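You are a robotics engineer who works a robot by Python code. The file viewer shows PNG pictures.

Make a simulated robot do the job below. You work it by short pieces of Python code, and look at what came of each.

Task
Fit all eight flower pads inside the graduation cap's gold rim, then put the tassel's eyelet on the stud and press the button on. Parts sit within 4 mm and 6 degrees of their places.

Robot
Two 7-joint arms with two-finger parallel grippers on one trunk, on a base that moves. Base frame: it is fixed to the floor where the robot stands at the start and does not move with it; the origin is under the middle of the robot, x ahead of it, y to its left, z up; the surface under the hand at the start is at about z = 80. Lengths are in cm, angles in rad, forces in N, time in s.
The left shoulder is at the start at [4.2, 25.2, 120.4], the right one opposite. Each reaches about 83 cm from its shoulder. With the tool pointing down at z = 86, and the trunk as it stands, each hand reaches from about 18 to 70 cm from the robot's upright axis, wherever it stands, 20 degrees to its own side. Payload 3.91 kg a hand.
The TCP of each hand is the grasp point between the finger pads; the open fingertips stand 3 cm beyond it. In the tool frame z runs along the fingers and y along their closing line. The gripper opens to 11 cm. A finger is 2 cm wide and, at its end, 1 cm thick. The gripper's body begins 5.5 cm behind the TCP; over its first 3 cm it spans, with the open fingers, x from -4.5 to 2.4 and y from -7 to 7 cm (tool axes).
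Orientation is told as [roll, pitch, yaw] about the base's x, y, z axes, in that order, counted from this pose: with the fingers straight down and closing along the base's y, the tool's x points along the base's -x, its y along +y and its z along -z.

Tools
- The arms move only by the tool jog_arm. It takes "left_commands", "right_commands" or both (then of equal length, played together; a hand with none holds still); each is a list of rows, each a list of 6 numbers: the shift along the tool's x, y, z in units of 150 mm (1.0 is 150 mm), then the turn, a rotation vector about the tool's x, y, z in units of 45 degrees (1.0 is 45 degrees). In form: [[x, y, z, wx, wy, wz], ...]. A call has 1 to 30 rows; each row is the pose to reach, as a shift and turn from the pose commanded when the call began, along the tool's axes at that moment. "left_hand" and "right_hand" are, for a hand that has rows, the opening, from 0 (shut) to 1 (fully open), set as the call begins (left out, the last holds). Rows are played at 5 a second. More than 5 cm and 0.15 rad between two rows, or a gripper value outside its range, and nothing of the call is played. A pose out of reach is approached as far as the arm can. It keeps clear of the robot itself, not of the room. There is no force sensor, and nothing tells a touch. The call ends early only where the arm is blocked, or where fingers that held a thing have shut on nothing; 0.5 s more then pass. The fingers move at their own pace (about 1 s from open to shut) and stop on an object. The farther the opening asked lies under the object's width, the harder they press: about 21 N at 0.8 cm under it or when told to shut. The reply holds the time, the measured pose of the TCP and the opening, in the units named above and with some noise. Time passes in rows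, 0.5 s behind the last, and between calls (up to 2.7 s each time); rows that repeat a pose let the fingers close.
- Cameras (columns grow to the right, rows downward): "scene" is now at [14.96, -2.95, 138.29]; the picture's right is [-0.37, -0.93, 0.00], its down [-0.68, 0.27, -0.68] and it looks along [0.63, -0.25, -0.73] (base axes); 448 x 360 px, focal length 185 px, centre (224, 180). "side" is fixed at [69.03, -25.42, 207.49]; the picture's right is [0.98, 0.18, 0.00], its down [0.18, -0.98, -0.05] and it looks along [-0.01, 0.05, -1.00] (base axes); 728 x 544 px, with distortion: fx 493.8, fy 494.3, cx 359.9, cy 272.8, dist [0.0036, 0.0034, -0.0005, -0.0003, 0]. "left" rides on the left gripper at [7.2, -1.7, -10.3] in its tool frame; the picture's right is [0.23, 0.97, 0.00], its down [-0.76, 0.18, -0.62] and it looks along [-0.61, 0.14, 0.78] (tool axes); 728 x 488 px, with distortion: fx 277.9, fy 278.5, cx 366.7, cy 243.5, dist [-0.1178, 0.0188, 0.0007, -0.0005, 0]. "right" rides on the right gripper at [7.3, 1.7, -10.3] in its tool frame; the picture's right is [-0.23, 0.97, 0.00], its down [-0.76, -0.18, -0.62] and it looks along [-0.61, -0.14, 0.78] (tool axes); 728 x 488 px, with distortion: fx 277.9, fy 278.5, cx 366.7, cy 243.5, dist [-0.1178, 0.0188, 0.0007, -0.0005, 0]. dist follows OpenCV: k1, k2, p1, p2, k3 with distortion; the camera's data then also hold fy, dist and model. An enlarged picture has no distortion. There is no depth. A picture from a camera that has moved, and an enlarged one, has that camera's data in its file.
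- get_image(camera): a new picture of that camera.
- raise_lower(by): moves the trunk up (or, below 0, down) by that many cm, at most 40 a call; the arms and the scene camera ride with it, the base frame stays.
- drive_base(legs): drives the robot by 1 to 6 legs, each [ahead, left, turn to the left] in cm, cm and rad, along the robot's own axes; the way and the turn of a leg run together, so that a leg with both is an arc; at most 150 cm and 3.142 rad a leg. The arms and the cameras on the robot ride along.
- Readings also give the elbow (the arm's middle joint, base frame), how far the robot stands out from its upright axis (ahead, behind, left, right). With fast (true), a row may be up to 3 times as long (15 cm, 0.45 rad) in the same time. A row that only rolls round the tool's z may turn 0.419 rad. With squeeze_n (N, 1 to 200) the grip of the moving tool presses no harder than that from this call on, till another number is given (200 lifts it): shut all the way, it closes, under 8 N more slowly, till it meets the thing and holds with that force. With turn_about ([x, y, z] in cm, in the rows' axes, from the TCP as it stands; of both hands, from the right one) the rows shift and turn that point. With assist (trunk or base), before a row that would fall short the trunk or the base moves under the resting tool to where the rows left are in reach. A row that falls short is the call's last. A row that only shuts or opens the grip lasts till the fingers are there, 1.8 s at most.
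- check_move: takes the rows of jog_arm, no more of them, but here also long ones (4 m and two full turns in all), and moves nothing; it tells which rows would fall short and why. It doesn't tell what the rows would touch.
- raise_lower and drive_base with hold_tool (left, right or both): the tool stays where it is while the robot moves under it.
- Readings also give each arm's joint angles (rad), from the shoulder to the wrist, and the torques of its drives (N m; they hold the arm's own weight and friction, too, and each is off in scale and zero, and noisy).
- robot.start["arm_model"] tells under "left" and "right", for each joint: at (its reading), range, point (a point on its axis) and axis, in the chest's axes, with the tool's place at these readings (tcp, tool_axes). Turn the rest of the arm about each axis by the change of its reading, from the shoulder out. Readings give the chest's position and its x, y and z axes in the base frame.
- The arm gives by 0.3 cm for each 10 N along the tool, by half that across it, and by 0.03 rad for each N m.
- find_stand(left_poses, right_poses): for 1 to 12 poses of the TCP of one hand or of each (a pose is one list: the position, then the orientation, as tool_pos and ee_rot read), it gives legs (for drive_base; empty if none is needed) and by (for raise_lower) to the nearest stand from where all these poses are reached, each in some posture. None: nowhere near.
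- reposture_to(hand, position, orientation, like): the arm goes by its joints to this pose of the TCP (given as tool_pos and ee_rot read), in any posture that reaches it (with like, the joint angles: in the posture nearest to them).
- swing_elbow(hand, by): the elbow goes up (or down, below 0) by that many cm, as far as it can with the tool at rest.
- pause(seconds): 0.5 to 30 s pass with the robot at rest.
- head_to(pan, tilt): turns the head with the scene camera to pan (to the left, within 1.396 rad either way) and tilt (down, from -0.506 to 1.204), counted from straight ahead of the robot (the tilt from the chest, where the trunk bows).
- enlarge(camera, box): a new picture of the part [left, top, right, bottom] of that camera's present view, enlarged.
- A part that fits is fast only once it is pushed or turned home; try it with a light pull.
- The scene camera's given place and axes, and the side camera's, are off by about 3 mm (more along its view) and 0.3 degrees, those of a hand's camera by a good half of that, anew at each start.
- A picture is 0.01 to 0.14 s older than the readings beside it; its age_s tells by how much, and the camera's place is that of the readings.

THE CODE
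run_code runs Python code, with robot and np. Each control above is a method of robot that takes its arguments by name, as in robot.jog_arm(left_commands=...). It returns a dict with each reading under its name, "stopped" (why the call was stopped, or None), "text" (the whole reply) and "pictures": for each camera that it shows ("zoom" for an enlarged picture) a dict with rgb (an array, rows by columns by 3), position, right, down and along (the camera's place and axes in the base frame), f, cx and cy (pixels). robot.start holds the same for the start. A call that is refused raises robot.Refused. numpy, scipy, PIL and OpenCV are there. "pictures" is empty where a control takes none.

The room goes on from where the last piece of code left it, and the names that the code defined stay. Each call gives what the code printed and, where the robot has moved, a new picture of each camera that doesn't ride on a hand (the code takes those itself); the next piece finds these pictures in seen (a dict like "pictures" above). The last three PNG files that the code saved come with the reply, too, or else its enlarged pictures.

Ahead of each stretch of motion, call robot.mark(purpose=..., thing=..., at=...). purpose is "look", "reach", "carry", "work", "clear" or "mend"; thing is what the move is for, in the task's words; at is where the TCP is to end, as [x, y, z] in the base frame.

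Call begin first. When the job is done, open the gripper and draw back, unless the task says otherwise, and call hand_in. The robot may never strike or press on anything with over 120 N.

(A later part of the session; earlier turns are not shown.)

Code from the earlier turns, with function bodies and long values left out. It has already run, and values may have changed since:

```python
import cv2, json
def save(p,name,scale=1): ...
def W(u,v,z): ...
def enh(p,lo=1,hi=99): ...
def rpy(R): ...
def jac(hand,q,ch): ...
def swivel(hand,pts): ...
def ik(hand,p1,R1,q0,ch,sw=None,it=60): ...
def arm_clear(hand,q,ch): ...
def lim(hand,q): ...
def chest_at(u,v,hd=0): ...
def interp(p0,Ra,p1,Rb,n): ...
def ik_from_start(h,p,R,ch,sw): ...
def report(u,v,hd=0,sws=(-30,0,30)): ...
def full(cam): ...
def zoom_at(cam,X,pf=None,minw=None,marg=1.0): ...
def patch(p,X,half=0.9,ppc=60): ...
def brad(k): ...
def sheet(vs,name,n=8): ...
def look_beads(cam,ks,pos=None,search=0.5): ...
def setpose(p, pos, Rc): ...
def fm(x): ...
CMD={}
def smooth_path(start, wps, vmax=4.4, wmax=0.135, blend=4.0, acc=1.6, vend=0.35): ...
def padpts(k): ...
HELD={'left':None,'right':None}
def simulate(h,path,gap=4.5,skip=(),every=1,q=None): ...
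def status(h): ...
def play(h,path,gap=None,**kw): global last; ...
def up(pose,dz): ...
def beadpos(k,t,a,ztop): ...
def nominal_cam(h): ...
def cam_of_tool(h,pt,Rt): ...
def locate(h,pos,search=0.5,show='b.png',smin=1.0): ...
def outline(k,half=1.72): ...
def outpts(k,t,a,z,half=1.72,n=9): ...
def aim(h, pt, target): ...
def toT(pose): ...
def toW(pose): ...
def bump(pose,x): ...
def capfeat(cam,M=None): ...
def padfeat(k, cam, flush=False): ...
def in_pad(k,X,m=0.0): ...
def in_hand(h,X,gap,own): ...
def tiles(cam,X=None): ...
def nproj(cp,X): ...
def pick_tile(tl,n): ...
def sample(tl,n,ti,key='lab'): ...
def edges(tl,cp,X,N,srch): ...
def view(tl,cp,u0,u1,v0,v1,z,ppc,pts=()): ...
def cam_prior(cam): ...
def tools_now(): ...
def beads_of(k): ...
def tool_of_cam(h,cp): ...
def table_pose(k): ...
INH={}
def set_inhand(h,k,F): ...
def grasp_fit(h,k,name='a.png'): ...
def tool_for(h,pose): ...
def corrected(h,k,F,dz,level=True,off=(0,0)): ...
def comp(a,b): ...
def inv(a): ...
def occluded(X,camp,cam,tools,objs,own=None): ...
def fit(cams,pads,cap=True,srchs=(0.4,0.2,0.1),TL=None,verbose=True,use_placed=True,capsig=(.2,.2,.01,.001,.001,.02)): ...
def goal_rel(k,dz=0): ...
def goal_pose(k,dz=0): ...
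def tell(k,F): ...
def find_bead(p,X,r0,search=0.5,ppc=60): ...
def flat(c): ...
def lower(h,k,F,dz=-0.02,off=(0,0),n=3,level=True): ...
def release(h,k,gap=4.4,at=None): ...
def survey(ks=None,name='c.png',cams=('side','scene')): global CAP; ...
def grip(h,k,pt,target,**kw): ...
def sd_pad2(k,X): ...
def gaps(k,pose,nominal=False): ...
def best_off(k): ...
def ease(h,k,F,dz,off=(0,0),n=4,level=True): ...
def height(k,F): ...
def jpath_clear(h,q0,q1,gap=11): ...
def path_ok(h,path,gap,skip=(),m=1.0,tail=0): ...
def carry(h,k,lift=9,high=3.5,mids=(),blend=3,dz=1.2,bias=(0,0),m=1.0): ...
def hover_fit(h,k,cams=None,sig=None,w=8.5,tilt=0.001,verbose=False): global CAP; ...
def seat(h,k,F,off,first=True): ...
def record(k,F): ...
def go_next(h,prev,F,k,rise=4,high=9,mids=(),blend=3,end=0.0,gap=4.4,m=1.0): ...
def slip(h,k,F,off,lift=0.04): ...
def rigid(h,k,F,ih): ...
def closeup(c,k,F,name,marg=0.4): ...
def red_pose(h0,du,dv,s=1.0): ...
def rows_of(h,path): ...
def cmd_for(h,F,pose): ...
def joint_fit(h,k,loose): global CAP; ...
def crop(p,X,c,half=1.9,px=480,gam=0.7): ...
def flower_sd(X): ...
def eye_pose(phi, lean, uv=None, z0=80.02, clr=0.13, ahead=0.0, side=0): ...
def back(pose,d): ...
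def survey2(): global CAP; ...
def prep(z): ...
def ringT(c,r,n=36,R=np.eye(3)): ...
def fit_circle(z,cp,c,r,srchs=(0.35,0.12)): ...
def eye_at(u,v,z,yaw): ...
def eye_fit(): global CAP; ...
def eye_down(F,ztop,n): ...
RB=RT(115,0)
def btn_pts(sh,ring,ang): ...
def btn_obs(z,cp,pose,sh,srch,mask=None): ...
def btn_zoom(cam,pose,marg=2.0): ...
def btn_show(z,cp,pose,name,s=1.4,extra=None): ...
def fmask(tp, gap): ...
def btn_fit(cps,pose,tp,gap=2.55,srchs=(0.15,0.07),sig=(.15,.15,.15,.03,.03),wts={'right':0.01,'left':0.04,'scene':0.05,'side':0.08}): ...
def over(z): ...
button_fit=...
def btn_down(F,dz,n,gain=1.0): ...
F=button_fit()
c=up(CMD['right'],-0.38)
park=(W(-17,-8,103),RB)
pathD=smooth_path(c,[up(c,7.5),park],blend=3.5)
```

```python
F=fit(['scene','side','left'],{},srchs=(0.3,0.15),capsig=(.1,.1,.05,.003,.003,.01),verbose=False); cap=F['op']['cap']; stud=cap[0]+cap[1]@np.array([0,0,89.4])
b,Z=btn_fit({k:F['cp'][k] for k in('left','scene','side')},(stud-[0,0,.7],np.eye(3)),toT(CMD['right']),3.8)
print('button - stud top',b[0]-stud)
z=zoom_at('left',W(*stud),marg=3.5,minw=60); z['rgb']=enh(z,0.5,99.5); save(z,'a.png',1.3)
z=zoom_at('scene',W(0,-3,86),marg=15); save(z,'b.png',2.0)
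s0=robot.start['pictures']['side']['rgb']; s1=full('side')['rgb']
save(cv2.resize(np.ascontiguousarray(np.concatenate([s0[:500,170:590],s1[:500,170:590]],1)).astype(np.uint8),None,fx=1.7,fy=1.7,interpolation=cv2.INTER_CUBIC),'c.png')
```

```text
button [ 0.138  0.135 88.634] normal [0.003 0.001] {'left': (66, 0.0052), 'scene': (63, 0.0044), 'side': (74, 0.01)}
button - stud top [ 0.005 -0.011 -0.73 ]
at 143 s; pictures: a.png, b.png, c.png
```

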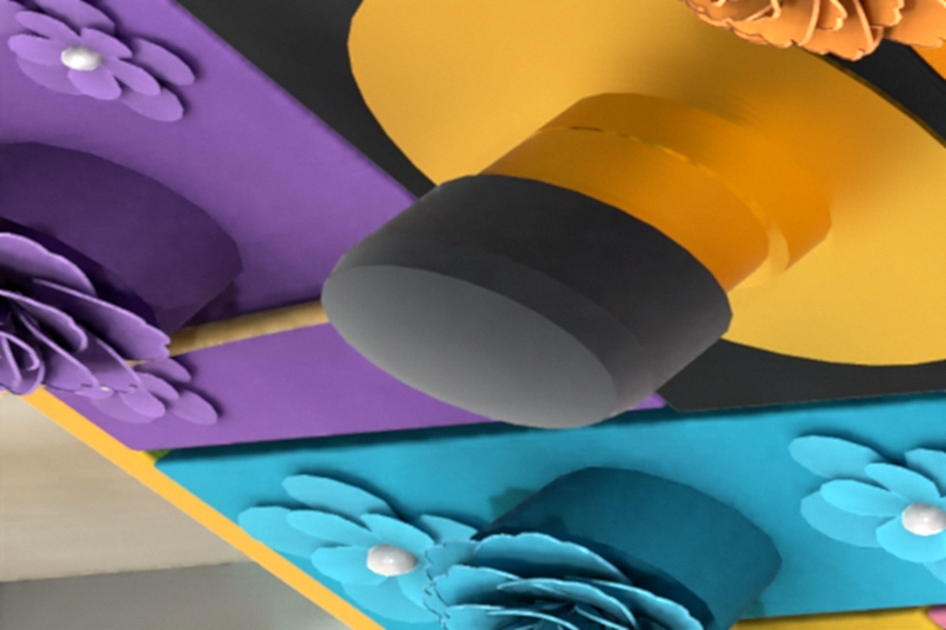

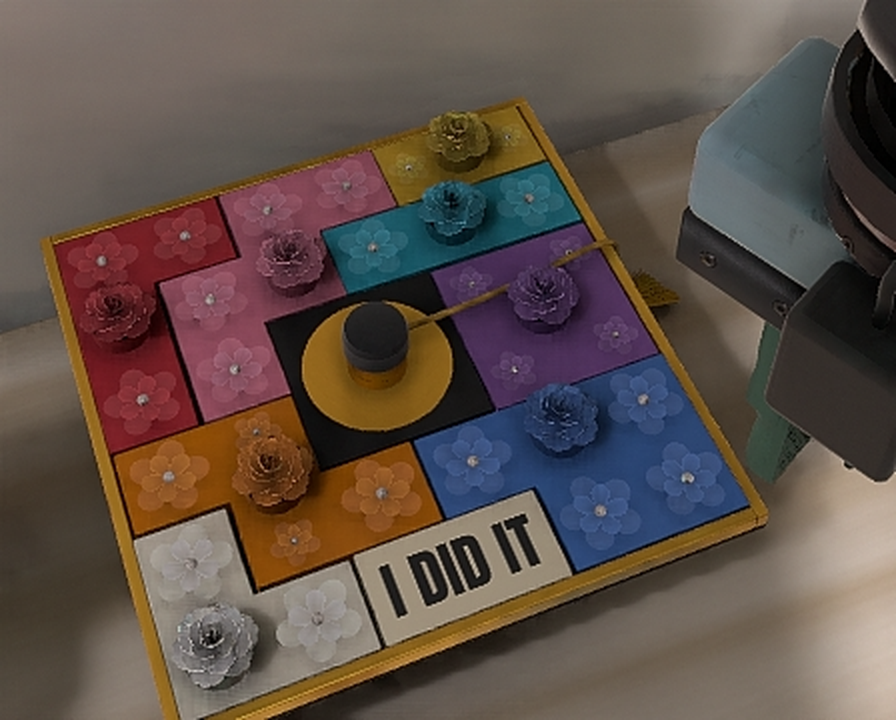

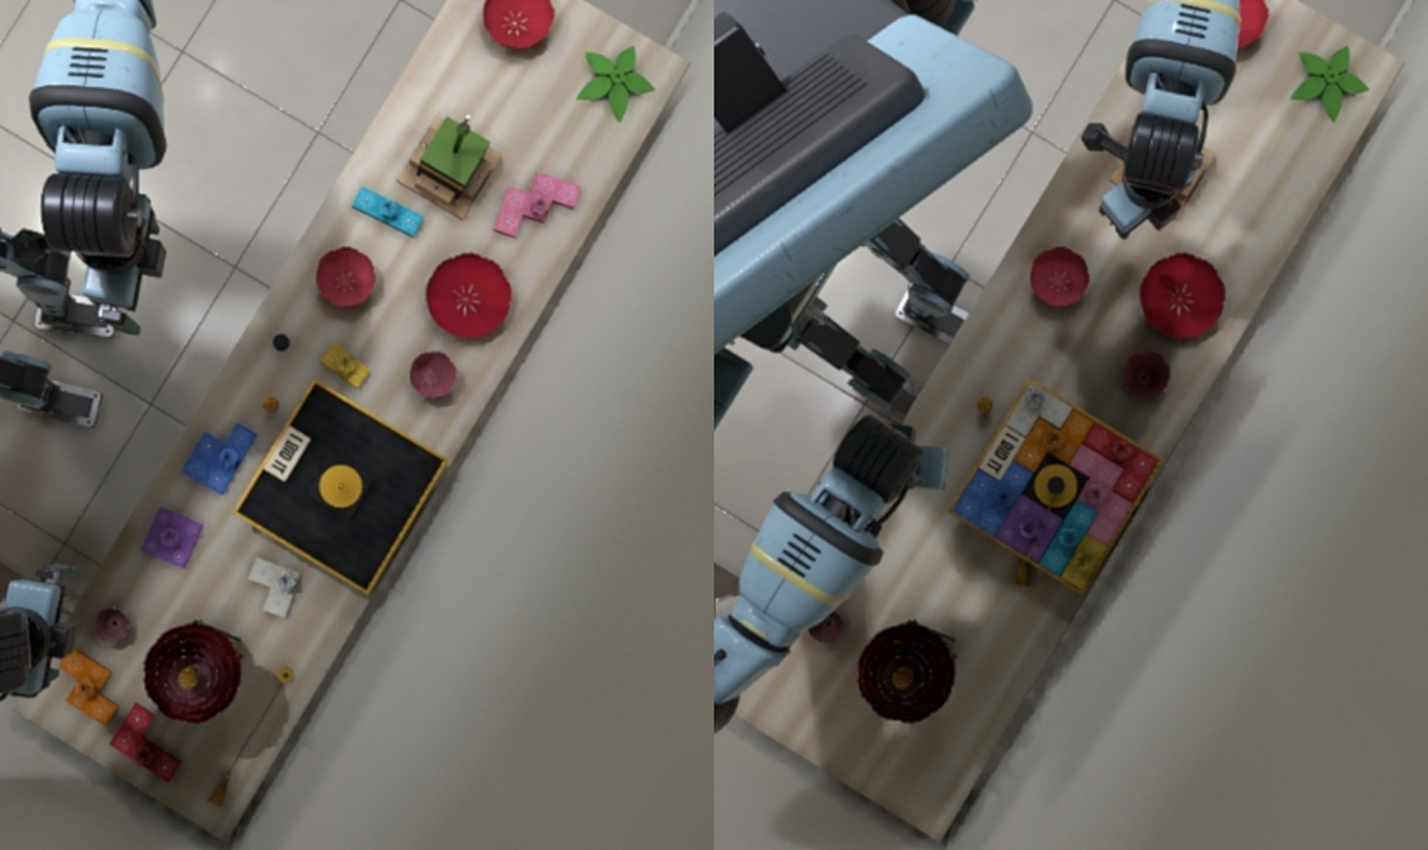

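Request:
hand_in()

```text
Handed in.
```

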